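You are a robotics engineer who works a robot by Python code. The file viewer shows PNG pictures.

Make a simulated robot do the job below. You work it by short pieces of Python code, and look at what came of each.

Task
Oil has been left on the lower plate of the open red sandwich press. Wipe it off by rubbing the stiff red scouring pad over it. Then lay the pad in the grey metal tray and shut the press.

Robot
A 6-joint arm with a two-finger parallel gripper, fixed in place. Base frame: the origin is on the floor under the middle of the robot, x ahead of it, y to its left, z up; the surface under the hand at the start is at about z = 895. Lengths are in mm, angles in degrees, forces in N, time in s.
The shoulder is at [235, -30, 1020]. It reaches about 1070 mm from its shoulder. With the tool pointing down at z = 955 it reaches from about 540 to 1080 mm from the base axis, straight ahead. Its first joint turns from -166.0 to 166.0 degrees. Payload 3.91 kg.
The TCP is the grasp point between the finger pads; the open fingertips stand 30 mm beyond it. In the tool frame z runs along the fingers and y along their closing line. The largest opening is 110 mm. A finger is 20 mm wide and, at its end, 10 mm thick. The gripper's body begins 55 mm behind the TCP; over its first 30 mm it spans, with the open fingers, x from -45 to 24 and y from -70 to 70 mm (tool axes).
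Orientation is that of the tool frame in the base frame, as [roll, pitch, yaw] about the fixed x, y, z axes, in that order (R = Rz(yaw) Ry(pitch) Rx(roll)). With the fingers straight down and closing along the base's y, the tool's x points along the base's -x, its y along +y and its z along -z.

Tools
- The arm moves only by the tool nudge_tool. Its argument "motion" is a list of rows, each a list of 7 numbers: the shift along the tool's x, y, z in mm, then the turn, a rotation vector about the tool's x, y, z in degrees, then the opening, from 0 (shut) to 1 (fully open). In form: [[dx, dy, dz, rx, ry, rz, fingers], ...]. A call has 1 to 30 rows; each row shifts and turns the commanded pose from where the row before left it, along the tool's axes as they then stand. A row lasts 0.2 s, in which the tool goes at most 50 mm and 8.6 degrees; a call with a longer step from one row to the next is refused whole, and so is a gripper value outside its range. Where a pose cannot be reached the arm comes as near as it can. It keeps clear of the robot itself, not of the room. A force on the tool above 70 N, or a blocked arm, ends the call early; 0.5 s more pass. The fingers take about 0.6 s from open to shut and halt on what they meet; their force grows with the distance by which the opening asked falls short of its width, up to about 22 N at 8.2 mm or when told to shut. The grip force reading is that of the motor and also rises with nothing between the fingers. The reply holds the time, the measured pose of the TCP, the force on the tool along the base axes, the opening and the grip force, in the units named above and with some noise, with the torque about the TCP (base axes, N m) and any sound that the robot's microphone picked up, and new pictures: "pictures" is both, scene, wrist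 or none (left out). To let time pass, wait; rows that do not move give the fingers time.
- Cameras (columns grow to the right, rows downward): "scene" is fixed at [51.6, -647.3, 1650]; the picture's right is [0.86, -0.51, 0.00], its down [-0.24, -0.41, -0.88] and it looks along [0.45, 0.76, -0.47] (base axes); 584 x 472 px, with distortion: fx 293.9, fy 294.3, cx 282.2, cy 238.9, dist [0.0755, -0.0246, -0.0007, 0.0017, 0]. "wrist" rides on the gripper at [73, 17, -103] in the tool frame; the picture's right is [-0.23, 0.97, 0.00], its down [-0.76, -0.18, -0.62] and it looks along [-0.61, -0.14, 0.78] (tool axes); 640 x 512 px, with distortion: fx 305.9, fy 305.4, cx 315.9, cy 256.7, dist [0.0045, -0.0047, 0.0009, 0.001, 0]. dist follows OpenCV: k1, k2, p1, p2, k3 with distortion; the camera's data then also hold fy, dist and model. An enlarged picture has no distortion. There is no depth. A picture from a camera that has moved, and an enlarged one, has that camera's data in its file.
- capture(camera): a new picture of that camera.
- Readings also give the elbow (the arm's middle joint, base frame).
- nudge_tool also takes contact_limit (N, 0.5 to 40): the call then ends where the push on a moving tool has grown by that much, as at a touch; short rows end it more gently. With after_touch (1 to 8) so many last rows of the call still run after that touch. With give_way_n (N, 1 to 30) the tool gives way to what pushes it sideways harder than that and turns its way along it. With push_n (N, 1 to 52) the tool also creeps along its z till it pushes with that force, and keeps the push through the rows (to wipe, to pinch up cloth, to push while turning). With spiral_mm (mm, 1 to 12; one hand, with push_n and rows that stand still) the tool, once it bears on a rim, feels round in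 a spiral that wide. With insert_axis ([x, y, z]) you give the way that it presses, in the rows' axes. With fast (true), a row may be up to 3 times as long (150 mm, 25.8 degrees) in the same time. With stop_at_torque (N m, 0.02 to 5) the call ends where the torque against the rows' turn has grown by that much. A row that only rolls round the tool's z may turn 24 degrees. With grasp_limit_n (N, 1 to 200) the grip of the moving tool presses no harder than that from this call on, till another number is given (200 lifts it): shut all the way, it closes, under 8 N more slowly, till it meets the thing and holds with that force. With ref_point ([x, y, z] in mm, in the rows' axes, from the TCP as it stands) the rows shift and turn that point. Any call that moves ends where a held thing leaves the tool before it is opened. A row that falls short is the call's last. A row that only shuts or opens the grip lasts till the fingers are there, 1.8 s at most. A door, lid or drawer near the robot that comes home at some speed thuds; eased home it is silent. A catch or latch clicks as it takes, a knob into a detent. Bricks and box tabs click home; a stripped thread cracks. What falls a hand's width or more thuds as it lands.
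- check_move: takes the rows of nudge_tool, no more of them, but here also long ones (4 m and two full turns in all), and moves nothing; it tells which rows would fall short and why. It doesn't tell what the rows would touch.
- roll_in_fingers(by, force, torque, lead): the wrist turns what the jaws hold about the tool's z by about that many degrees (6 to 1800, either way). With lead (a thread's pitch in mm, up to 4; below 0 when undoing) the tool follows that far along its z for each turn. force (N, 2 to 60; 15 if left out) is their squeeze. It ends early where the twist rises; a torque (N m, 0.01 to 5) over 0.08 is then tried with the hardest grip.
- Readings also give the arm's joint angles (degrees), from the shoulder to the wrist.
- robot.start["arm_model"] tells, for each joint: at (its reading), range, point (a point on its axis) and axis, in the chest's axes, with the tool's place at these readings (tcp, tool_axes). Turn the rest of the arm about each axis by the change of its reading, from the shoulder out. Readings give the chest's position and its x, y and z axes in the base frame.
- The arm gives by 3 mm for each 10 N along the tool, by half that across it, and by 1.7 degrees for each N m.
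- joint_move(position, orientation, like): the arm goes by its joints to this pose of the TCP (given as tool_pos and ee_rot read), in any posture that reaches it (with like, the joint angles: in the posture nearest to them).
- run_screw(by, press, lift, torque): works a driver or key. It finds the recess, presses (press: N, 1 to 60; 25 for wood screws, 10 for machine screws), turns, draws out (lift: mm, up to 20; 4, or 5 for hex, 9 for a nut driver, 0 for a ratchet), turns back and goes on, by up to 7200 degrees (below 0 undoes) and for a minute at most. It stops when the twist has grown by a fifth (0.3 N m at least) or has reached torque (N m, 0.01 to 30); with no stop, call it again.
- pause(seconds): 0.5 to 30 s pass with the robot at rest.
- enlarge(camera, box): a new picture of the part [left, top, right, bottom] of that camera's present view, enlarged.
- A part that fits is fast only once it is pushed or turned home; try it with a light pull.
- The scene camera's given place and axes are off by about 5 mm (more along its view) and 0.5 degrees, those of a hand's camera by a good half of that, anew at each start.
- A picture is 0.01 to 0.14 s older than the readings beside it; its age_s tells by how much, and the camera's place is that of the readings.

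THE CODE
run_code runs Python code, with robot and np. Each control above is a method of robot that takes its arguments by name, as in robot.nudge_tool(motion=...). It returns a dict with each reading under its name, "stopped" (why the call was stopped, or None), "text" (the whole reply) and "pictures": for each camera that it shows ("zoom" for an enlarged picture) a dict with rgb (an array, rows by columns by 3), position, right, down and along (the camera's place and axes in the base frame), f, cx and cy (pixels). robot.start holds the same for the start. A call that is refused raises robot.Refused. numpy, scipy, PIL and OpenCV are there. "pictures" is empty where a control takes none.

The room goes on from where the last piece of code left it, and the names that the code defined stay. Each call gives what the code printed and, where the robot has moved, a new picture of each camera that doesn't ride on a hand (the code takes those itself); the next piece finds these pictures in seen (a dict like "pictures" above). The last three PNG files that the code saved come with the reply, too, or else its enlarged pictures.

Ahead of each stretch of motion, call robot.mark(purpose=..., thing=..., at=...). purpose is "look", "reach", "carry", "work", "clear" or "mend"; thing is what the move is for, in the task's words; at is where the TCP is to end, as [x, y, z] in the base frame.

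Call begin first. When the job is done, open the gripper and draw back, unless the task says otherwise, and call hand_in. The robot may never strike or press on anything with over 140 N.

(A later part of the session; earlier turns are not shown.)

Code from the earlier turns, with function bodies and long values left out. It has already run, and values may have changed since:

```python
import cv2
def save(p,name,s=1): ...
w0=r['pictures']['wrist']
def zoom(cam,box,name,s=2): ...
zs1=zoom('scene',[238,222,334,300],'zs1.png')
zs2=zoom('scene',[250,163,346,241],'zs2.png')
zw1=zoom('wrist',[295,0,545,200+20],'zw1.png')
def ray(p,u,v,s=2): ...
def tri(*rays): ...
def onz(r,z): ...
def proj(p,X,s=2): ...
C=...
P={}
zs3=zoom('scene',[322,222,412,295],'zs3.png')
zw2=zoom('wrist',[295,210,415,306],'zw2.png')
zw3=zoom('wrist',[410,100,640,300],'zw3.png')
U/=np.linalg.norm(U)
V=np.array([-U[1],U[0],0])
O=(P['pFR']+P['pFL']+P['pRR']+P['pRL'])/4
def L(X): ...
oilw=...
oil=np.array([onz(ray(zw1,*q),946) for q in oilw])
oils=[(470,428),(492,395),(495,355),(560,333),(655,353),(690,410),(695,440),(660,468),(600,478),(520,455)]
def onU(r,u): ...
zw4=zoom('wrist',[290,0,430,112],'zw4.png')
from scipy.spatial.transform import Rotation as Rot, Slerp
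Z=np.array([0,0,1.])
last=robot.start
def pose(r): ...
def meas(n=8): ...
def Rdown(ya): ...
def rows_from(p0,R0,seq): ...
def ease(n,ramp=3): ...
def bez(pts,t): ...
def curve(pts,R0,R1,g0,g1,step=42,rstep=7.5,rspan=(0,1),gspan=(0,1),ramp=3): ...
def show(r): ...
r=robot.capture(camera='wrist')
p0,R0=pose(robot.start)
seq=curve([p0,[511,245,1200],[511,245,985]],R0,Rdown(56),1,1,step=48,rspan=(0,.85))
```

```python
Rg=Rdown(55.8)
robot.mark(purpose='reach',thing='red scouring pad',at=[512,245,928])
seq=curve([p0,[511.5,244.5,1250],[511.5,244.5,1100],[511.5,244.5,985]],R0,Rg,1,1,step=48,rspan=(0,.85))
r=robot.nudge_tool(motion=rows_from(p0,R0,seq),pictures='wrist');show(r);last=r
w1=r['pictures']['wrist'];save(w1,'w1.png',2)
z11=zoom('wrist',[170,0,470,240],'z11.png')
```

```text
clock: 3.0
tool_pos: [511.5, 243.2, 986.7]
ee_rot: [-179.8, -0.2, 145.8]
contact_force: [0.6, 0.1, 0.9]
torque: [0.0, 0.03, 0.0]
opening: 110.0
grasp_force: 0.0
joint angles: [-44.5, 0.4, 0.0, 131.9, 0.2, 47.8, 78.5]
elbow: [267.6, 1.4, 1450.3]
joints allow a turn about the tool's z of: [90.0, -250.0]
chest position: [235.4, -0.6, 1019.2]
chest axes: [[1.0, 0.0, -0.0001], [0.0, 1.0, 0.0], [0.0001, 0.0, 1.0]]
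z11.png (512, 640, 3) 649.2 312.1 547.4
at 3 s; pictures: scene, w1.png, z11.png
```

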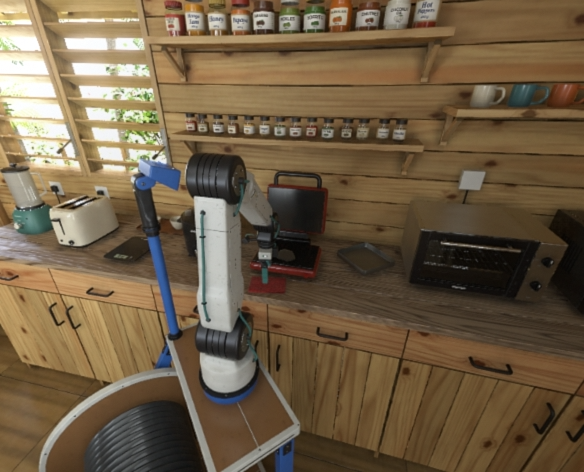

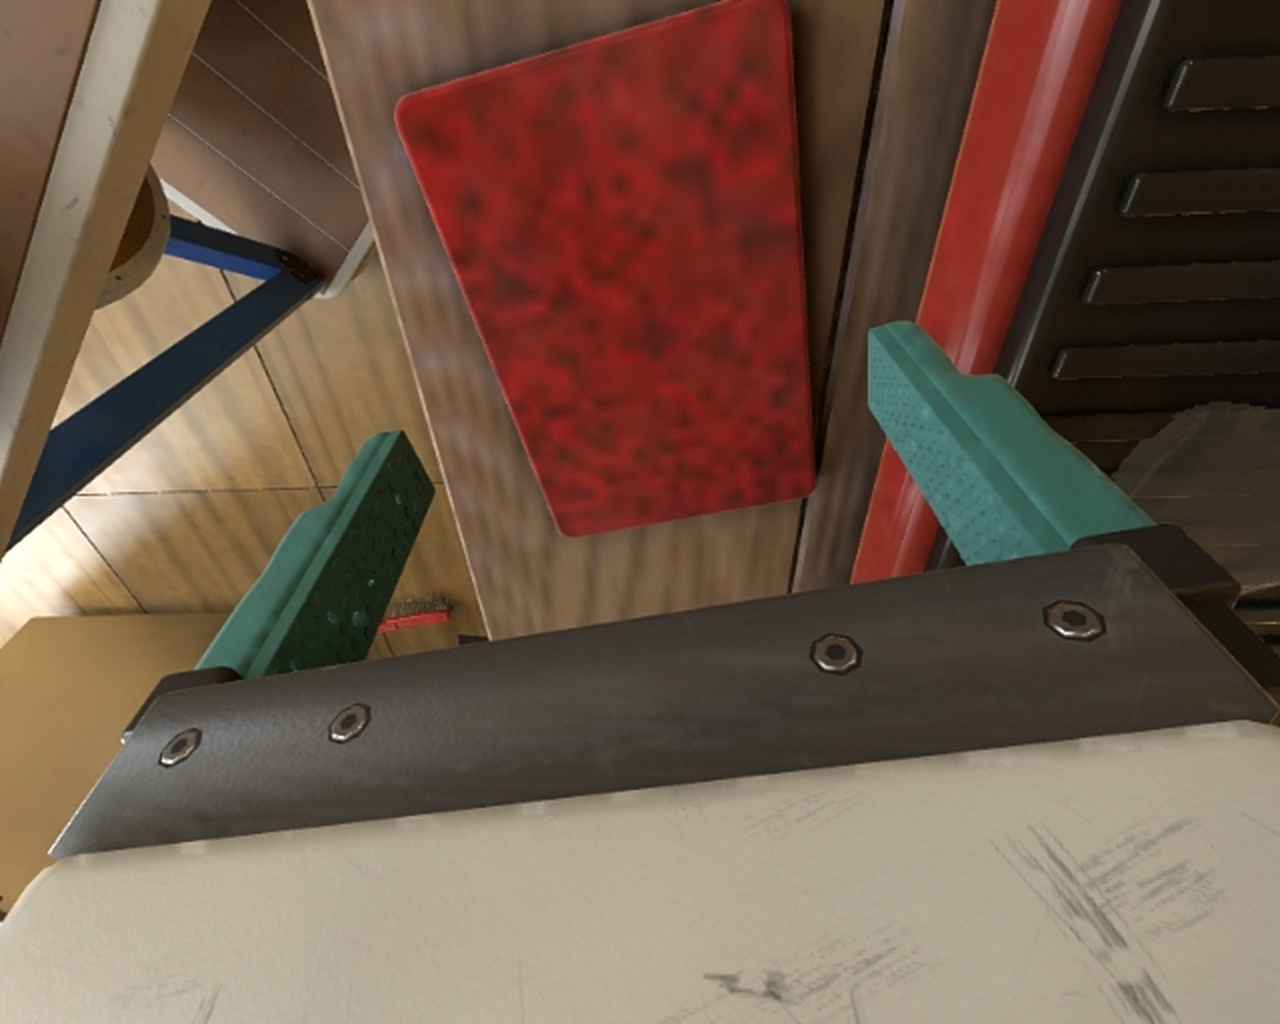

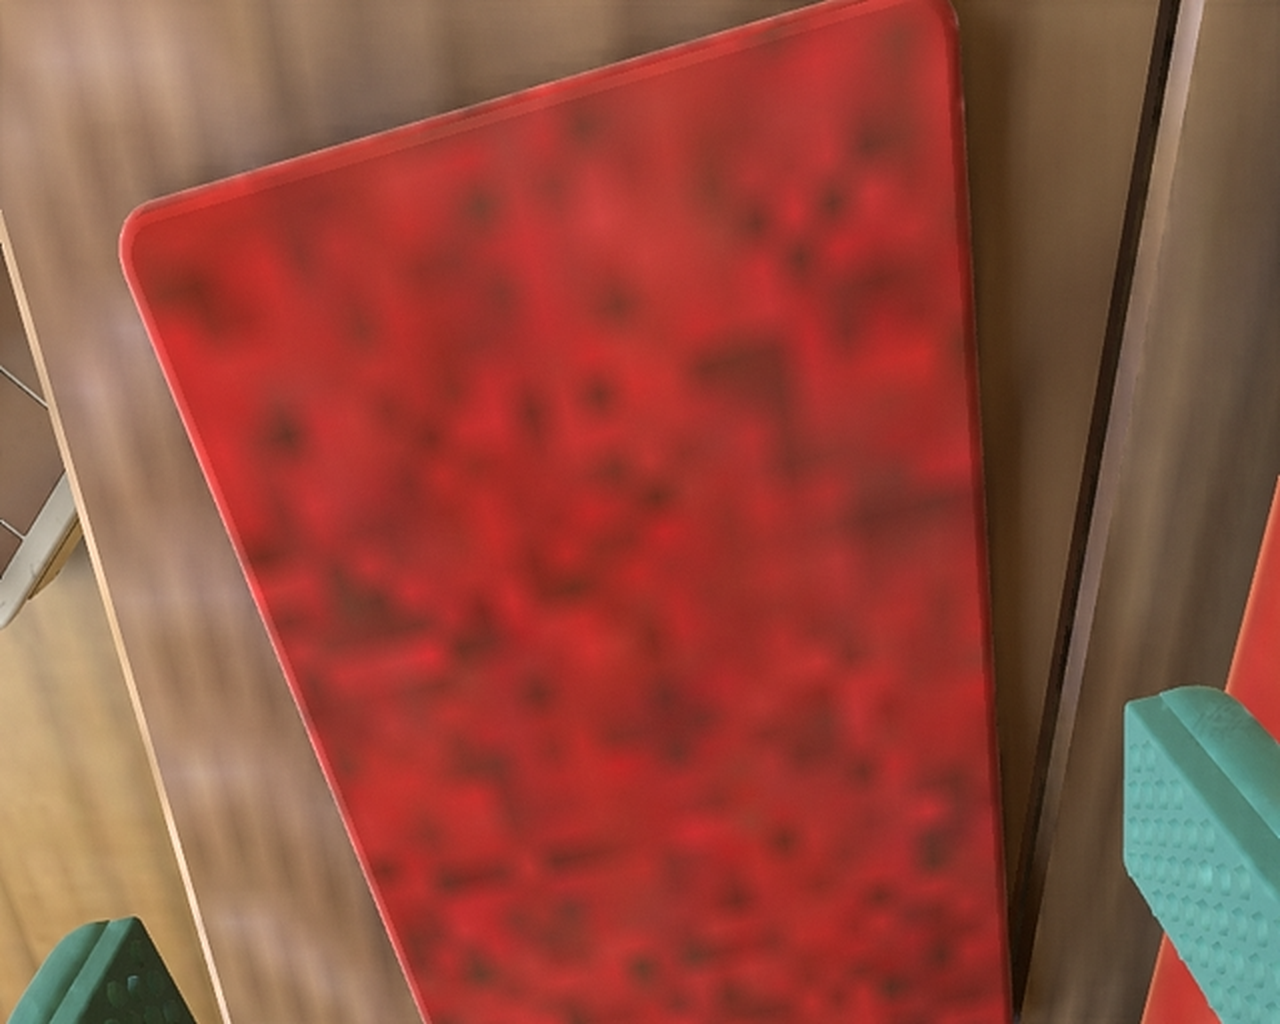

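```python
for zt in (898,900,902,904,906,908):
    e=[onz(ray(w1,*q),zt) for q in [(397,125),(559,525),(792,15),(815,487),(580,536),(805,497),(410,93),(725,0)]]
    d=e[3]-e[2];d/=np.linalg.norm(d); d2=e[1]-e[0];d2/=np.linalg.norm(d2);d=(d+d2)/2;n=np.array([-d[1],d[0],0])
    a=[(e[0]+e[1])@n/2,(e[2]+e[3])@n/2];b=[(e[4]+e[5])@d/2,(e[6]+e[7])@d/2]
    print(zt,'w',a[1]-a[0],'l',b[0]-b[1],'c',n*np.mean(a)+d*np.mean(b),'ang',np.degrees(np.arctan2(n[1],n[0])))
for a,b in [((285,435),(460,76)),((598,393),(648,205)),((830,203),(832,199)),((800,258),(798,216)),((641,968),(402,670)),((783,838),(558,625)),((538,690),(481,383))]:
    print(tri(ray(z11,*a),ray(zw4,*b)))
for a,b in [((1186,60),(1213,452)),((1138,174),(1146,552)),((1097,270),(1079,648)),((1061,348),(1014,743))]:
    X,e=tri(ray(w1,*a),ray(zw4,*b));print(X,L(X),e)
for q in [(997,0),(918,320),(851,580)]: print(L(onz(ray(w1,*q),925)))
print(L(pose(last)[0]))
```

```text
898 w 102.14677779875177 l 154.1710687170623 c [516.7 244.7   0. ] ang 55.74733901120691
900 w 101.07324361274277 l 152.55077372266322 c [516.1 245.2   0. ] ang 55.7473390112069
902 w 99.99970942673383 l 150.93047872826426 c [515.5 245.8   0. ] ang 55.74733901120691
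904 w 98.92617524072483 l 149.31018373386516 c [515.  246.4   0. ] ang 55.747339011206904
906 w 97.85264105471595 l 147.68988873946637 c [514.4 247.    0. ] ang 55.74733901120692
908 w 96.77910686870695 l 146.06959374506735 c [513.8 247.5   0. ] ang 55.74733901120692
(array([452.9, 241.5, 902.7]), [1.3, 1.3])
(array([479.2, 272.5, 904.1]), [1.5, 1.5])
(array([485.3, 305.1, 911. ]), [1.3, 1.3])
(array([486.8, 299.1, 908.9]), [1.5, 1.5])
(array([541.4, 214. , 906.5]), [1.3, 1.3])
(array([540.8, 246.1, 907.2]), [1.6, 1.6])
(array([498.7, 237.7, 903.8]), [1.4, 1.4])
[532.5 359.2 959.6] [-101.8  -97.3  959.6] [0.4, 0.4]
[545.4 347.5 958.1] [-84.4 -96.4 958.1] [0.3, 0.3]
[558.  335.1 957.6] [-66.7 -96.1 957.6] [0.3, 0.3]
[571.4 323.  955.2] [-48.7 -95.1 955.2] [0.3, 0.3]
[-111.5 -115.9  925. ]
[ -44.6 -115.1  925. ]
[  54.1 -114.9  925. ]
[ -34.2 -193.9  986.7]
at 3 s; pictures: none, as the robot has not moved
```

```python
p1,R1=pose(last)
def ontool(r,p,R,ax,val):
    o,d=r;o=R.T@(o-p);d=R.T@d;return o+d*(val-o[ax])/d[ax]
for q in [(868,329),(915,323),(958,373),(1002,375),(1040,410),(1085,460),(1150,525)]: print(ontool(ray(w1,*q),p1,R1,0,10))
print(L(np.array([515,246,904])))
for zt in (915,925,935):
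    print([L(onz(ray(w1,*q),zt))[1].round(1) for q in [(997,0),(918,320),(851,580)]])
```

```text
[10.  57.3 30.8]
[10.  66.7 28.9]
[10.  65.9  4.6]
[10.  72.   0.9]
[ 10.   72.1 -12.1]
[ 10.   71.2 -26.6]
[ 10.   70.9 -41.4]
[ -33.7 -189.4  904. ]
[np.float64(-111.4), np.float64(-110.5), np.float64(-110.4)]
[np.float64(-115.9), np.float64(-115.1), np.float64(-114.9)]
[np.float64(-120.4), np.float64(-119.7), np.float64(-119.5)]
at 3 s; pictures: none, as the robot has not moved
```

```python
pc=np.array([511.5,244.5,985.]);Rc=Rg
seq=curve([pc,[514.6,245.6,965],[514.6,245.6,943]],Rc,Rg,1,1,step=20,ramp=2)
r=robot.nudge_tool(motion=rows_from(pc,Rc,seq));print(r['tool_pos'],r['ee_rot'],r['contact_force'])
p,R=pose(r)
dz=p[2]-927.5
r=robot.nudge_tool(motion=[[0,0,dz*f,0,0,0,1] for f in (.32,.3,.22,.16)],contact_limit=4,pictures='wrist');show(r);last=r
w2=r['pictures']['wrist'];save(w2,'w2.png',2)
z21=zoom('scene',[243,262,293,302],'z21.png')
```

```text
[514.7, 244.8, 943.4] [-179.9, -0.2, 145.8] [-1.0, 0.5, 0.7]
clock: 5.4
tool_pos: [515.9, 245.5, 927.3]
ee_rot: [-179.8, -0.2, 145.8]
contact_force: [-0.2, -0.3, -0.7]
torque: [0.01, 0.03, 0.0]
opening: 110.0
grasp_force: 0.1
joint angles: [-44.4, 6.8, 0.0, 134.5, 0.2, 38.9, 78.3]
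elbow: [297.6, 32.7, 1445.0]
joints allow a turn about the tool's z of: [90.0, -250.0]
chest position: [235.4, -0.5, 1019.2]
chest axes: [[1.0, 0.0, -0.0001], [0.0, 1.0, -0.0001], [0.0001, 0.0001, 1.0]]
z21.png (475, 584, 3) 3438.0 457.7 -265.1
at 5 s; pictures: scene, w2.png, z21.png
```

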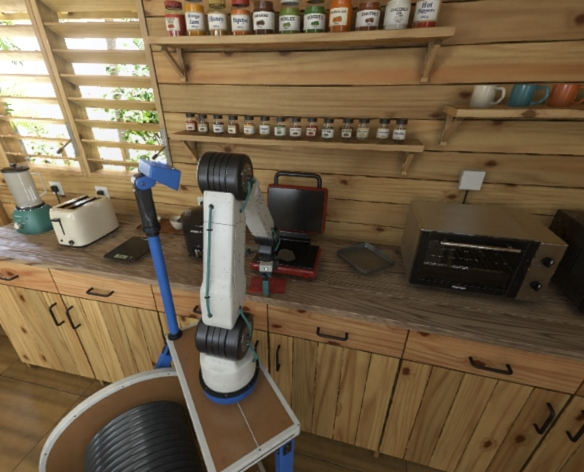

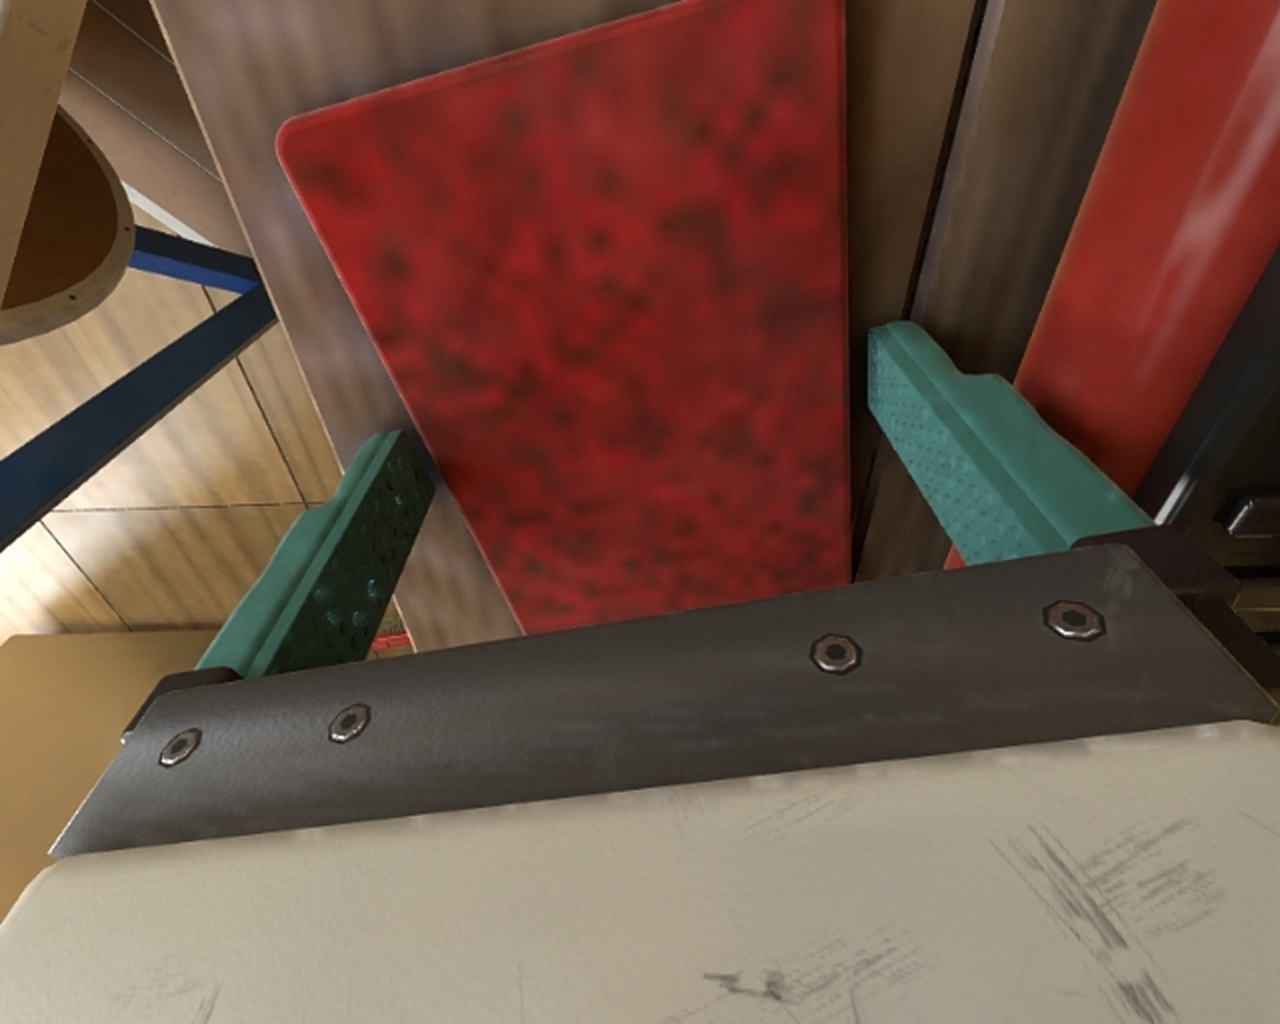

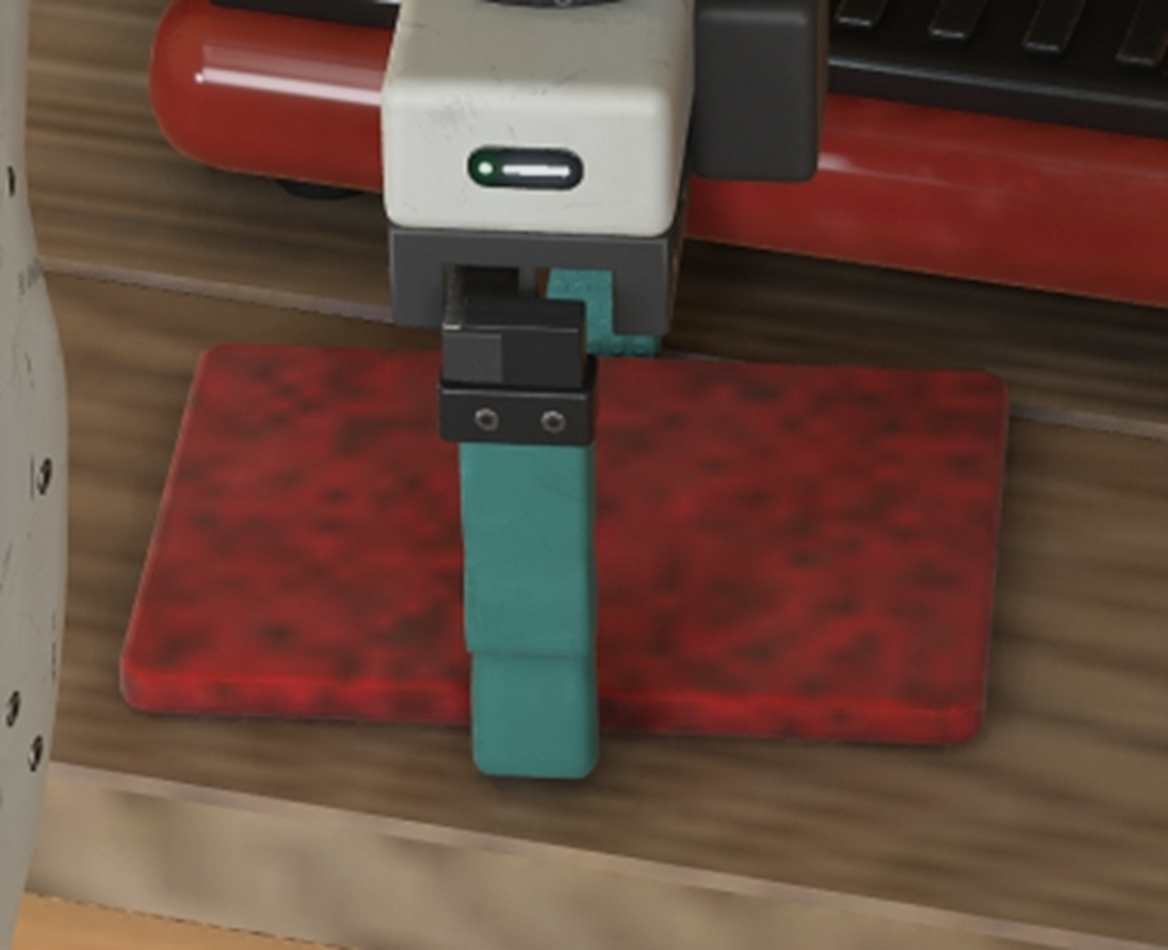

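```python
p2,R2=pose(last)
for zt in (20,21,22,23,24,25,26):
    e=[ontool(ray(w2,*q),p2,R2,2,zt) for q in [(277,160),(524,632),(846,5),(851,580),(295,116),(690,0)]]
    print(zt,[x[1].round(1) for x in e[:4]],'w',(e[2][1]+e[3][1]-e[0][1]-e[1][1])/2,[x[0].round(1) for x in e[4:]])
for a,b in [((285,435),(394,267)),((598,393),(598,239)),((830,203),(754,108)),((800,258),(733,147))]:
    print(tri(ray(z11,*a),ray(w2,*b)))
print(proj(z21,p2+R2@np.array([0,-65,30])),proj(z21,p2+R2@np.array([0,-50,30])),proj(z21,p2+R2@np.array([0,-50,33])),proj(z21,p2+R2@np.array([0,50,23])))
```

```text
20 [np.float64(-48.8), np.float64(-48.4), np.float64(48.7), np.float64(48.3)] w 97.12704292618781 [np.float64(76.6), np.float64(76.3)]
21 [np.float64(-49.4), np.float64(-48.9), np.float64(49.0), np.float64(48.6)] w 97.91865587444605 [np.float64(76.6), np.float64(76.3)]
22 [np.float64(-49.9), np.float64(-49.5), np.float64(49.2), np.float64(48.8)] w 98.71026882270431 [np.float64(76.7), np.float64(76.3)]
23 [np.float64(-50.4), np.float64(-50.0), np.float64(49.5), np.float64(49.1)] w 99.50188177096257 [np.float64(76.7), np.float64(76.3)]
24 [np.float64(-50.9), np.float64(-50.5), np.float64(49.8), np.float64(49.3)] w 100.2934947192208 [np.float64(76.7), np.float64(76.3)]
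25 [np.float64(-51.5), np.float64(-51.0), np.float64(50.0), np.float64(49.6)] w 101.0851076674791 [np.float64(76.7), np.float64(76.3)]
26 [np.float64(-52.0), np.float64(-51.6), np.float64(50.3), np.float64(49.9)] w 101.87672061573736 [np.float64(76.7), np.float64(76.4)]
(array([454. , 243.4, 909. ]), [0.4, 0.4])
(array([480.6, 272.1, 900.1]), [0.5, 0.5])
(array([492. , 308. , 868.8]), [0.8, 0.8])
(array([494.4, 300.4, 866.2]), [0.4, 0.4])
[575.9 737.7] [585.1 683.3] [585.5 697. ] [641.1 318.3]
at 5 s; pictures: none, as the robot has not moved
```

```python
r=robot.nudge_tool(motion=[[0,0,0,0,0,0,0]],pictures='wrist');show(r);last=r
w3=r['pictures']['wrist'];save(w3,'w3.png',2)
z31=zoom('scene',[243,262,293,302],'z31.png')
# scene camera correction from the finger seen
a=ray(z21,536,781)[1]; b=p2+R2@np.array([0,-65,30])-z21['position'];b/=np.linalg.norm(b)
Rcor=Rot.from_rotvec(np.cross(a,b)).as_matrix()
def sray(p,u,v,s=2):
    o,d=ray(p,u,v,s);return o,Rcor@d
for k,(a,b) in C.items():
    X,e=tri(sray(zs1,*a),ray(zw1,*b)); print(k,X,L(X),e)
X,e=tri(sray(zs1,220,456),ray(w1,1180,84));print(L(X),e)
X,e=tri(sray(zs1,362,473),ray(w1,1058,362));print(L(X),e)
```

```text
clock: 7.0
tool_pos: [516.3, 245.7, 927.7]
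ee_rot: [-179.8, -0.1, 145.8]
contact_force: [-0.7, 0.1, 0.6]
mean force: [-0.01, -0.09, 0.21]
torque: [0.04, 0.01, 0.03]
opening: 75.7
grasp_force: 1.6
joint angles: [-44.4, 6.9, 0.0, 134.4, 0.1, 39.0, 78.4]
elbow: [300.7, 33.1, 1443.1]
joints allow a turn about the tool's z of: [90.0, -250.0]
chest position: [235.4, -0.6, 1019.2]
chest axes: [[1.0, 0.0, -0.0001], [0.0, 1.0, 0.0], [0.0001, 0.0, 1.0]]
z31.png (475, 584, 3) 3438.0 457.7 -265.1
pFL [507.5 376.5 953.9] [-131.7 -102.9  953.9] [1.4, 1.4]
pFR [701.7 185.6 949.1] [140.6 -99.3 949.1] [3.4, 3.4]
pRL [647.1 516.2 956.3] [-132.6   94.7  956.3] [1.4, 1.4]
pRR [841.4 324.9 953.8] [140.   97.9 953.8] [3.1, 3.1]
padRL [478.8 325.  909. ] [-115.3 -159.5  909. ] [1.6, 1.6]
padRR [603.3 242.9 905.9] [  30.6 -128.9  905.9] [2.4, 2.4]
padFR [547.5 161.7 906.3] [  49.  -225.6  906.3] [3.2, 3.2]
rib1 [524.1 370.4 955.8] [-115.6  -95.4  955.8] [1.4, 1.4]
rib14 [690.2 205.3 955.8] [118.5 -93.7 955.8] [2.1, 2.1]
[-103.8 -109.2  970. ] [5.8, 5.8]
[ -54.2 -106.8  968.2] [3.1, 3.1]
at 7 s; pictures: scene, w3.png, z31.png
```

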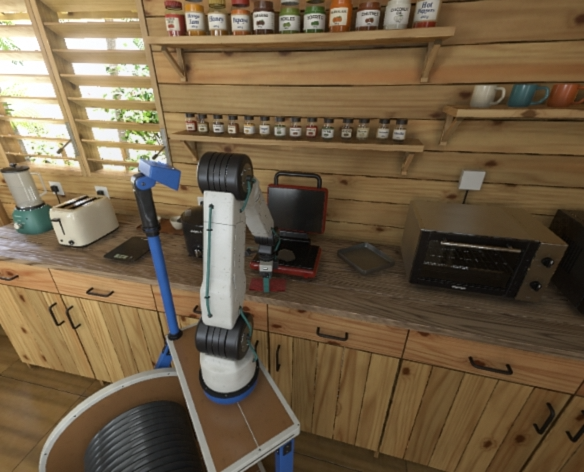

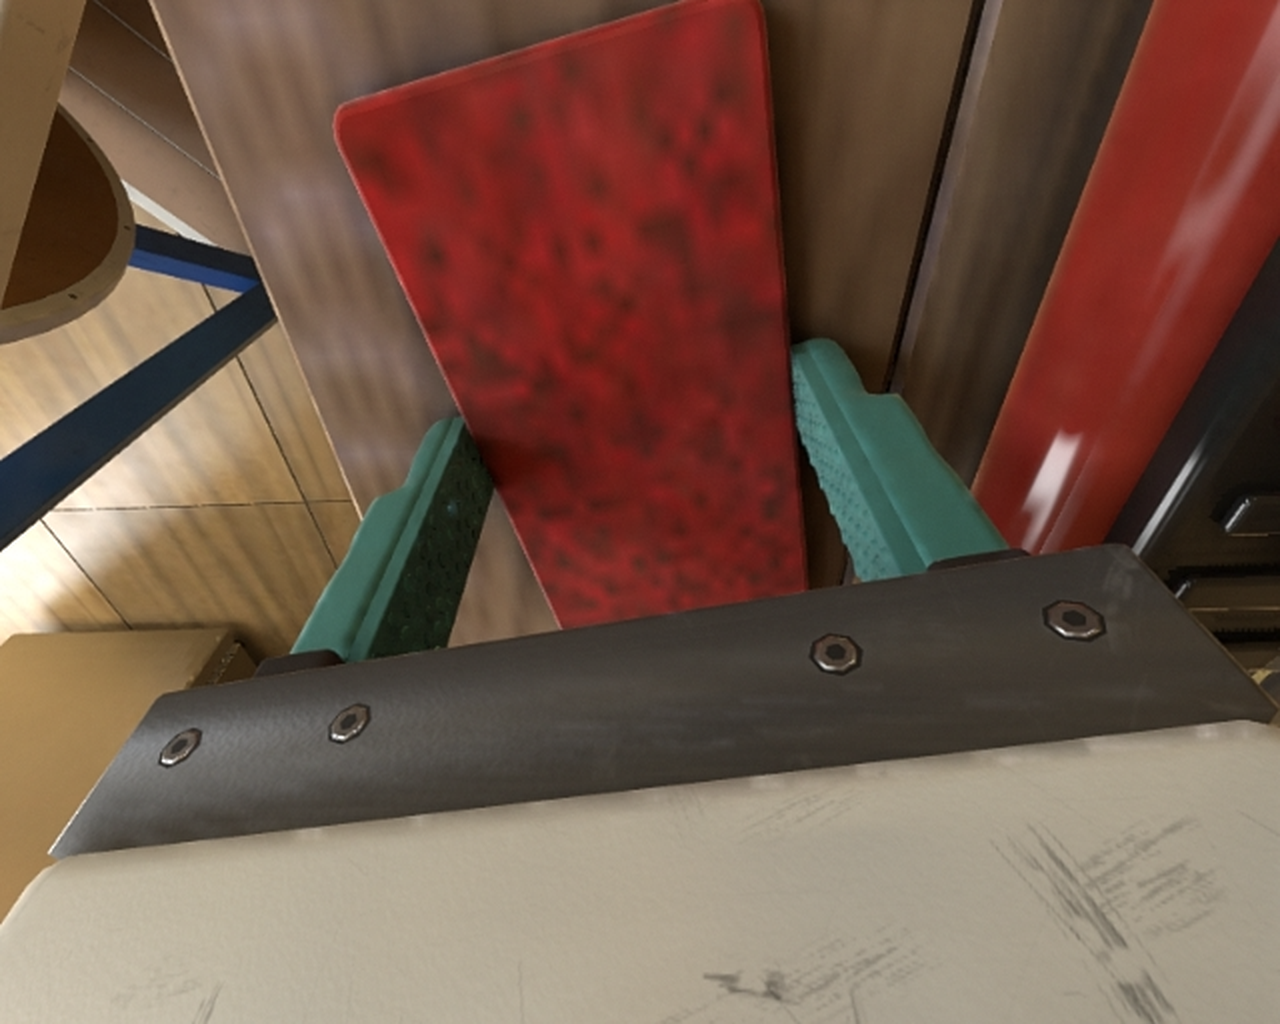

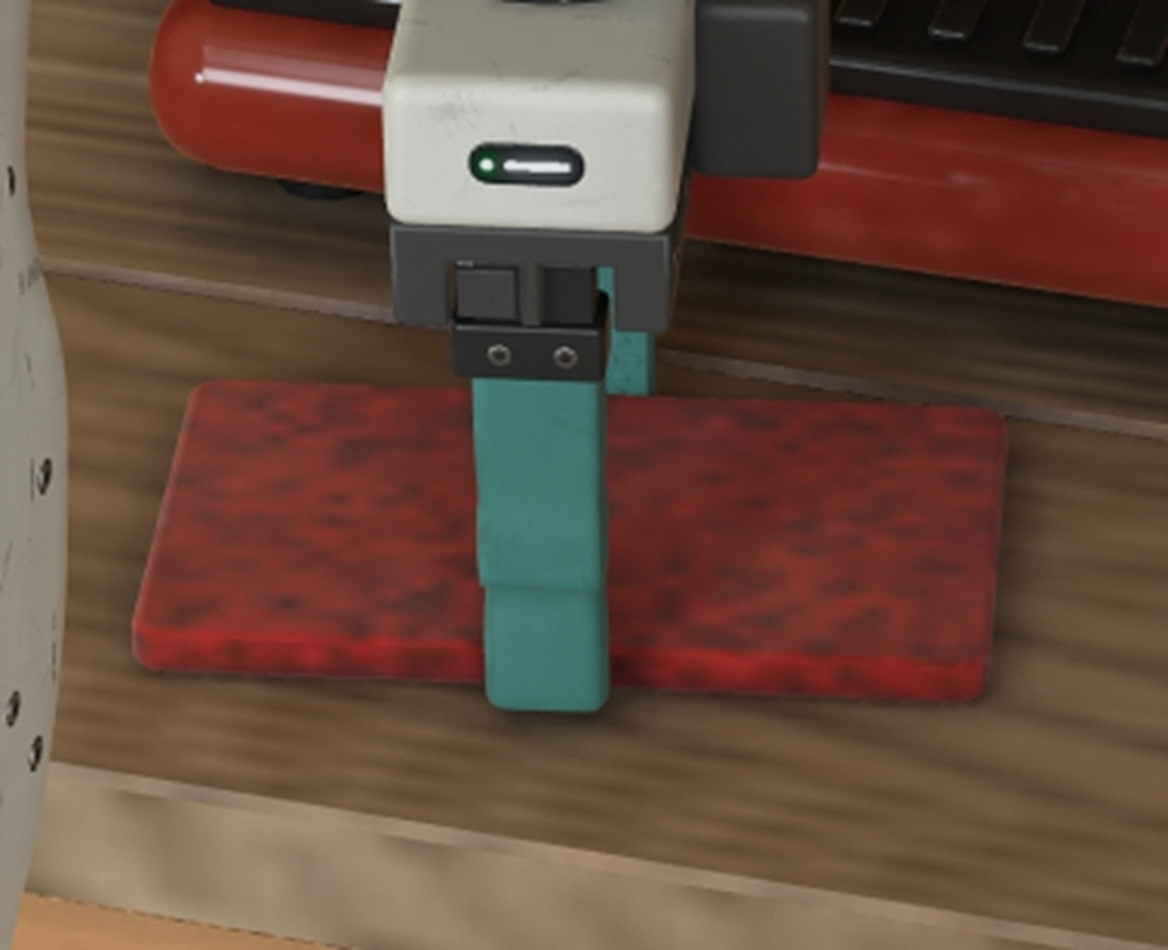

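```python
r=robot.pause(seconds=0.5);show(r);last=r
w3=robot.capture(camera='wrist')['pictures']['wrist'];save(w3,'w3.png',2)
z31=zoom('scene',[243,262,293,302],'z31.png')
```

```text
clock: 7.5
tool_pos: [516.8, 244.7, 927.2]
ee_rot: [-179.7, -0.1, 145.8]
contact_force: [-0.1, 1.2, 0.6]
mean force: [0.0, -0.34, 1.12]
torque: [0.01, 0.06, 0.0]
opening: 67.5
grasp_force: 17.0
joint angles: [-44.4, 6.8, 0.0, 134.3, 0.1, 39.1, 78.4]
elbow: [300.7, 33.1, 1443.1]
chest position: [235.4, -0.5, 1019.2]
chest axes: [[1.0, 0.0, -0.0001], [0.0, 1.0, 0.0], [0.0001, 0.0, 1.0]]
z31.png (475, 584, 3) 3438.0 457.7 -265.1
at 8 s; pictures: scene, w3.png, z31.png
```

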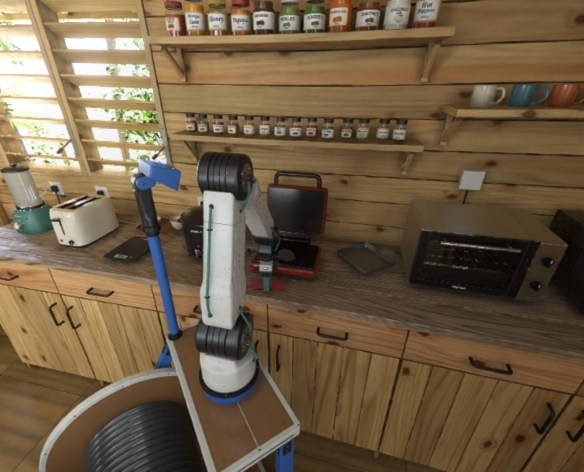

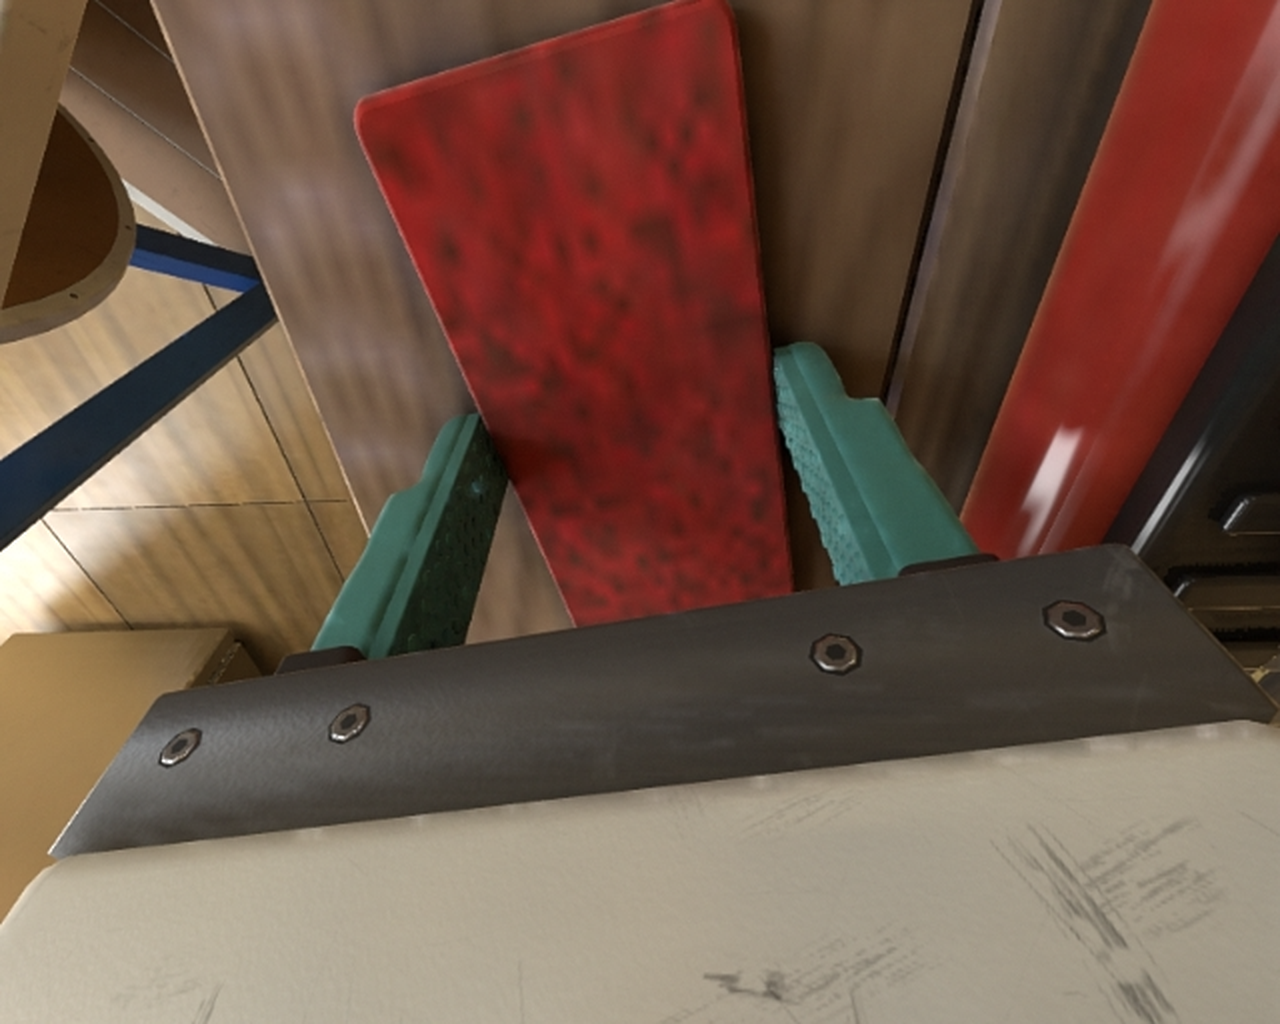

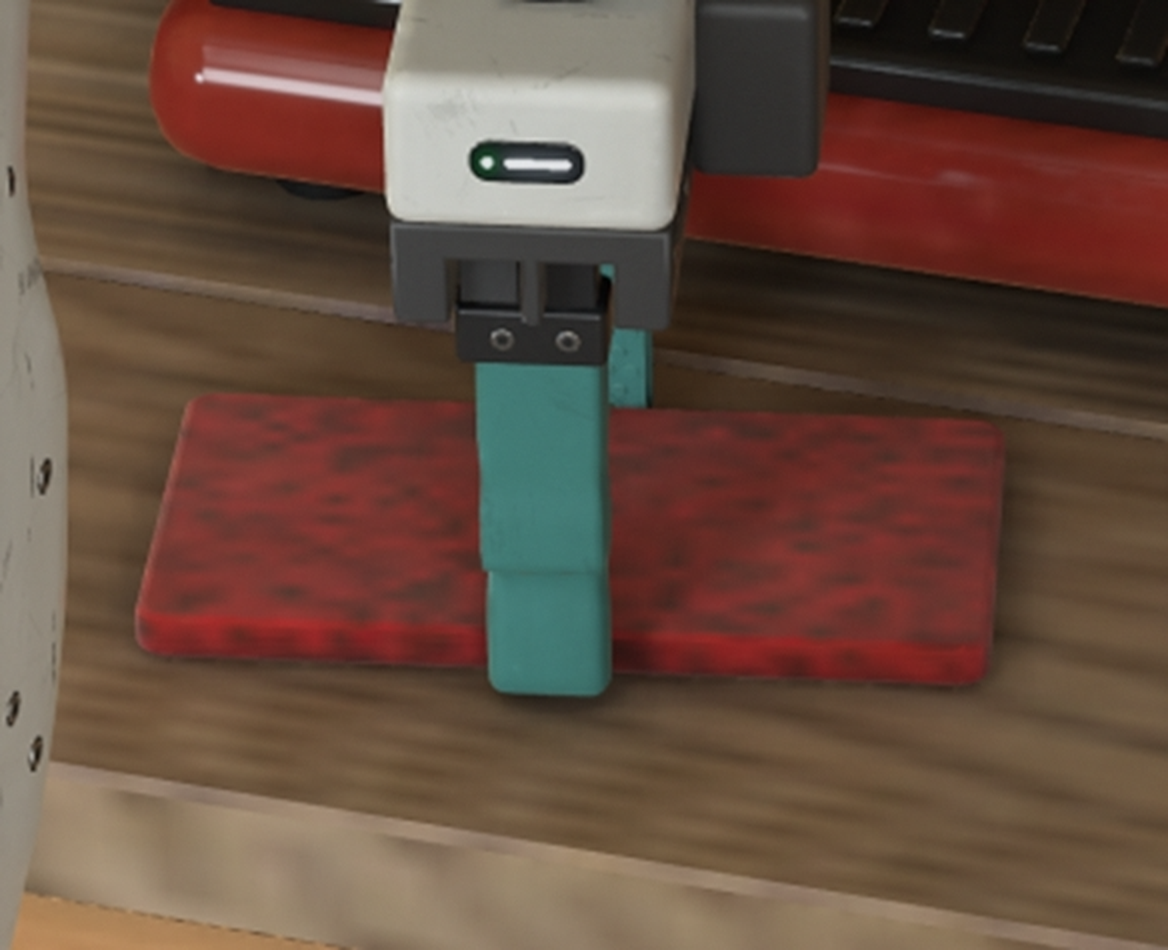

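```python
def W(u,v,z): 
    X=O+U*u+V*v; X[2]=z; return X
angV=np.degrees(np.arctan2(V[1],V[0]))+0.4
Rw=Rdown(angV)
pc=np.array([516.4,245.3,927.4]);Rc=Rg
tgt=W(4,-58,1000)
robot.mark(purpose='carry',thing='red scouring pad',at=W(4,-58,988).round(0).tolist())
seq=curve([pc,pc+[0,0,95],W(-20,-150,1035),W(4,-58,1040),tgt],Rc,Rw,0,0,step=30,rspan=(0.15,.85))
for q,Q,g in seq: print(L(q))
r=robot.nudge_tool(motion=rows_from(pc,Rc,seq),pictures='wrist');show(r);last=r
w4=r['pictures']['wrist'];save(w4,'w4.png',2)
z41=zoom('scene',[238,215,334,293],'z41.png')
print(L(pose(r)[0]))
```

```text
[ -32.2 -188.8  934.2]
[ -31.9 -187.9  950.6]
[ -30.4 -183.   976.1]
[ -26.6 -169.9 1001.5]
[ -20.3 -147.8 1018.8]
[ -12.9 -121.  1026.7]
[  -5.3  -93.1 1026.8]
[   1.   -69.2 1018.8]
[   3.7  -59.1 1006.6]
[   4.  -58. 1000.]
clock: 10.0
tool_pos: [635.8, 310.8, 999.5]
ee_rot: [179.9, 0.0, 135.5]
contact_force: [-0.1, -0.6, -0.4]
torque: [-0.01, 0.02, 0.02]
opening: 52.0
grasp_force: 17.5
joint angles: [-40.5, 15.2, 0.0, 110.7, 0.0, 53.9, 85.1]
elbow: [351.9, 67.3, 1425.3]
joints allow a turn about the tool's z of: [80.0, -250.0]
chest position: [235.4, -0.6, 1019.2]
chest axes: [[1.0, 0.0, -0.0001], [0.0, 1.0, 0.0], [0.0001, 0.0, 1.0]]
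z41.png (475, 584, 3) 1791.1 269.1 145.7
[  5.3 -58.  999.5]
at 10 s; pictures: scene, w4.png, z41.png
```

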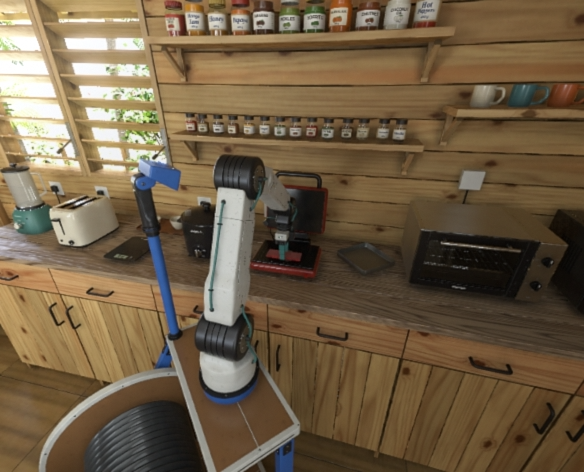

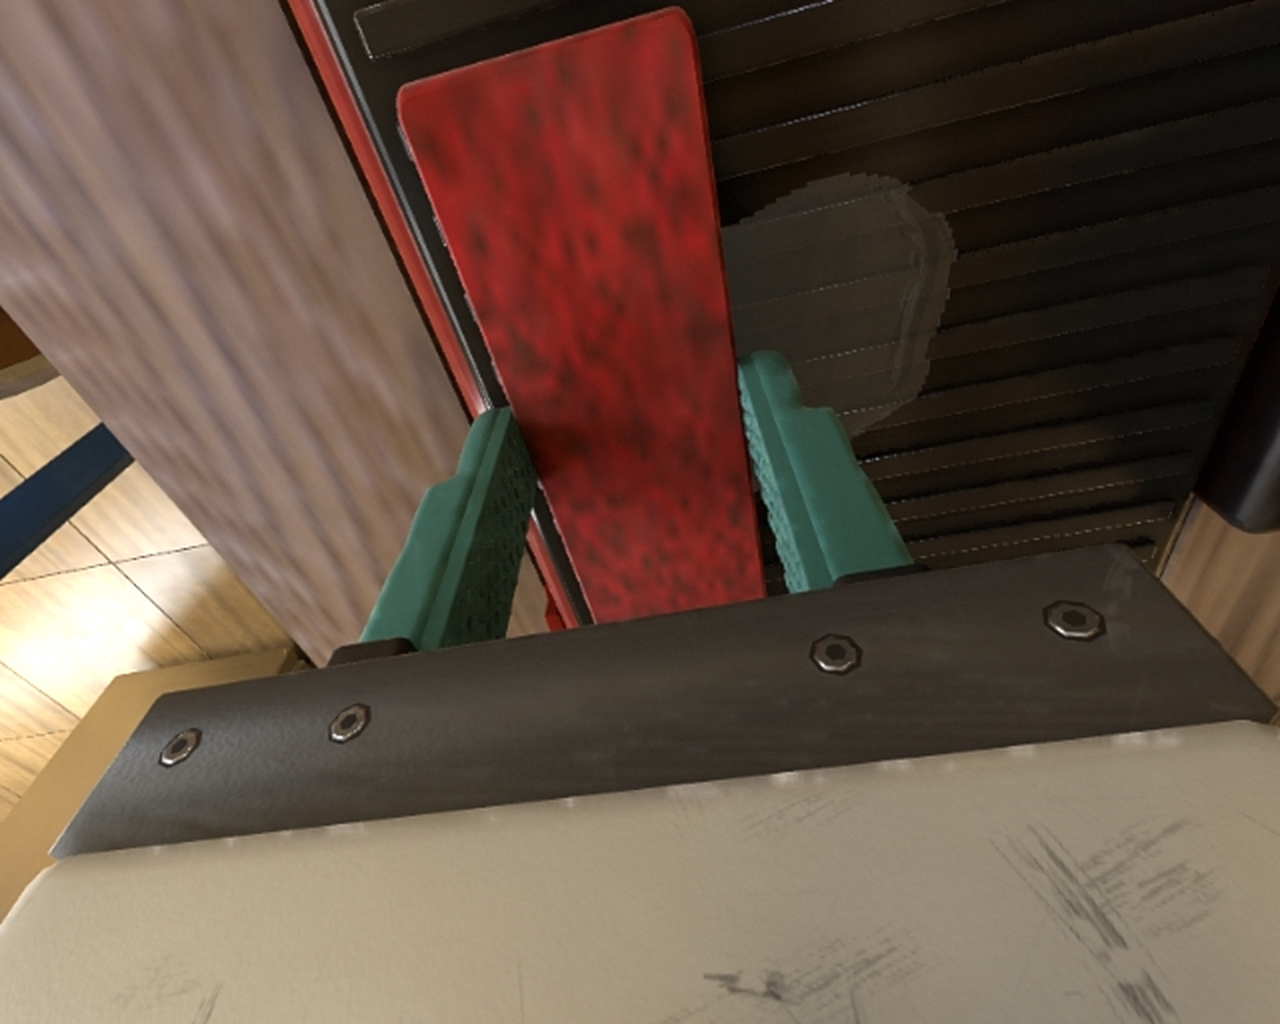

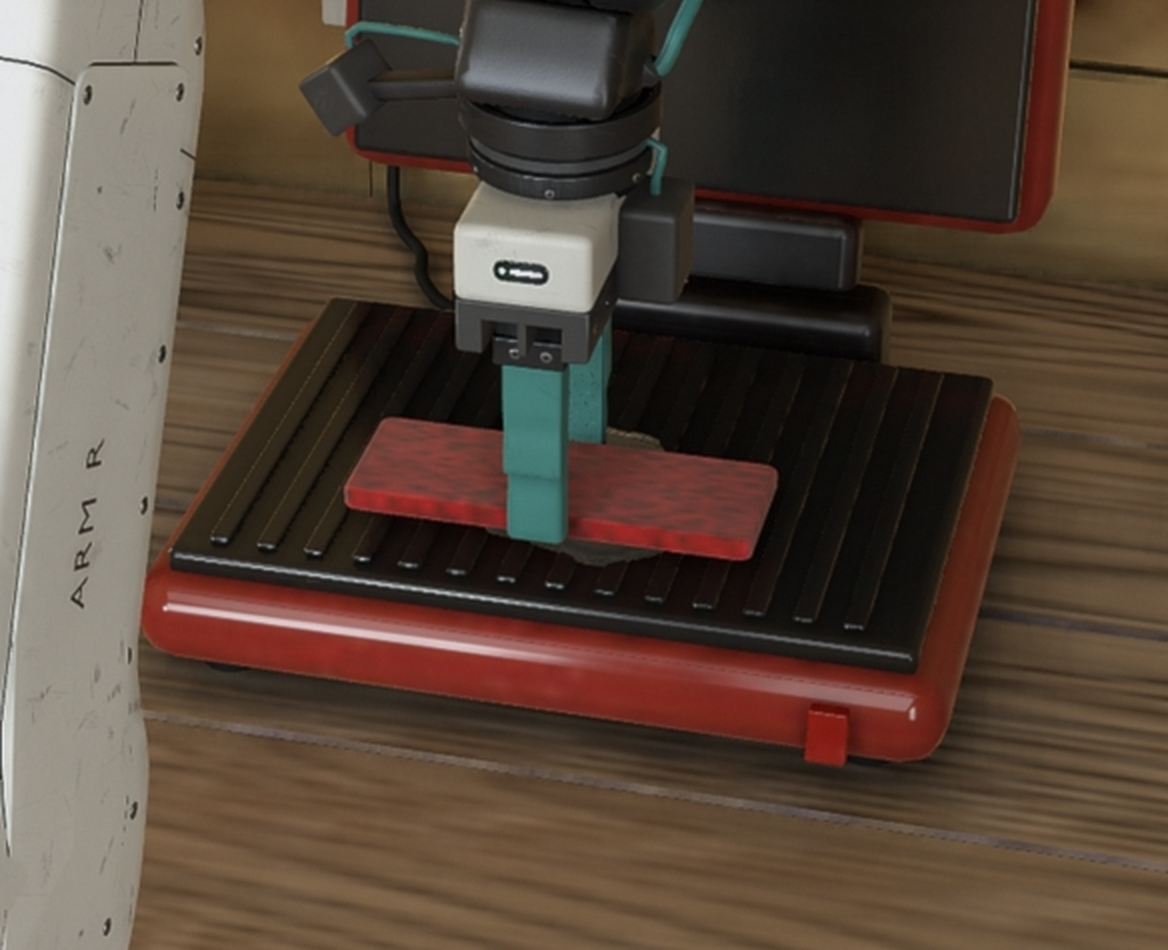

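```python
for q in [(740,222),(850,173),(905,183),(955,250),(925,380),(860,432)]: print(L(onz(ray(w4,*q),955)))
robot.mark(purpose='work',thing='oil on the lower plate of the sandwich press',at=W(4,-58,987).round(0).tolist())
r=robot.nudge_tool(motion=[[0,0,d,0,0,0,0] for d in (4,4,3,2,2,2,2,2)],contact_limit=3,pictures='wrist');show(r);last=r
w5=r['pictures']['wrist'];save(w5,'w5.png',2)
z51=zoom('scene',[260,236,310,276],'z51.png')
print(L(pose(r)[0]))
```

```text
[-32.  -25.4 955. ]
[-36.6  -1.4 955. ]
[-32.1  10.2 955. ]
[-15.3  22.2 955. ]
[ 17.1  17.9 955. ]
[ 29.7   1.4 955. ]
clock: 11.8
tool_pos: [633.3, 312.5, 985.7]
ee_rot: [179.9, -0.1, 135.5]
contact_force: [0.2, -0.2, 1.8]
torque: [0.03, 0.1, -0.01]
opening: 52.0
grasp_force: 18.1
joint angles: [-40.5, 16.2, 0.0, 111.5, 0.1, 52.3, 85.1]
elbow: [358.2, 74.7, 1421.7]
joints allow a turn about the tool's z of: [80.0, -250.0]
chest position: [235.4, -0.5, 1019.2]
chest axes: [[1.0, 0.0, -0.0001], [0.0, 1.0, -0.0001], [0.0001, 0.0001, 1.0]]
stopped in row 6: the force on the tool changed by as much as was asked; the commanded pose now lies on the row's line, as far along as the tool got
z51.png (475, 584, 3) 3432.6 259.3 38.2
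[  2.3 -58.6 985.7]
at 12 s; pictures: scene, w5.png, z51.png
```

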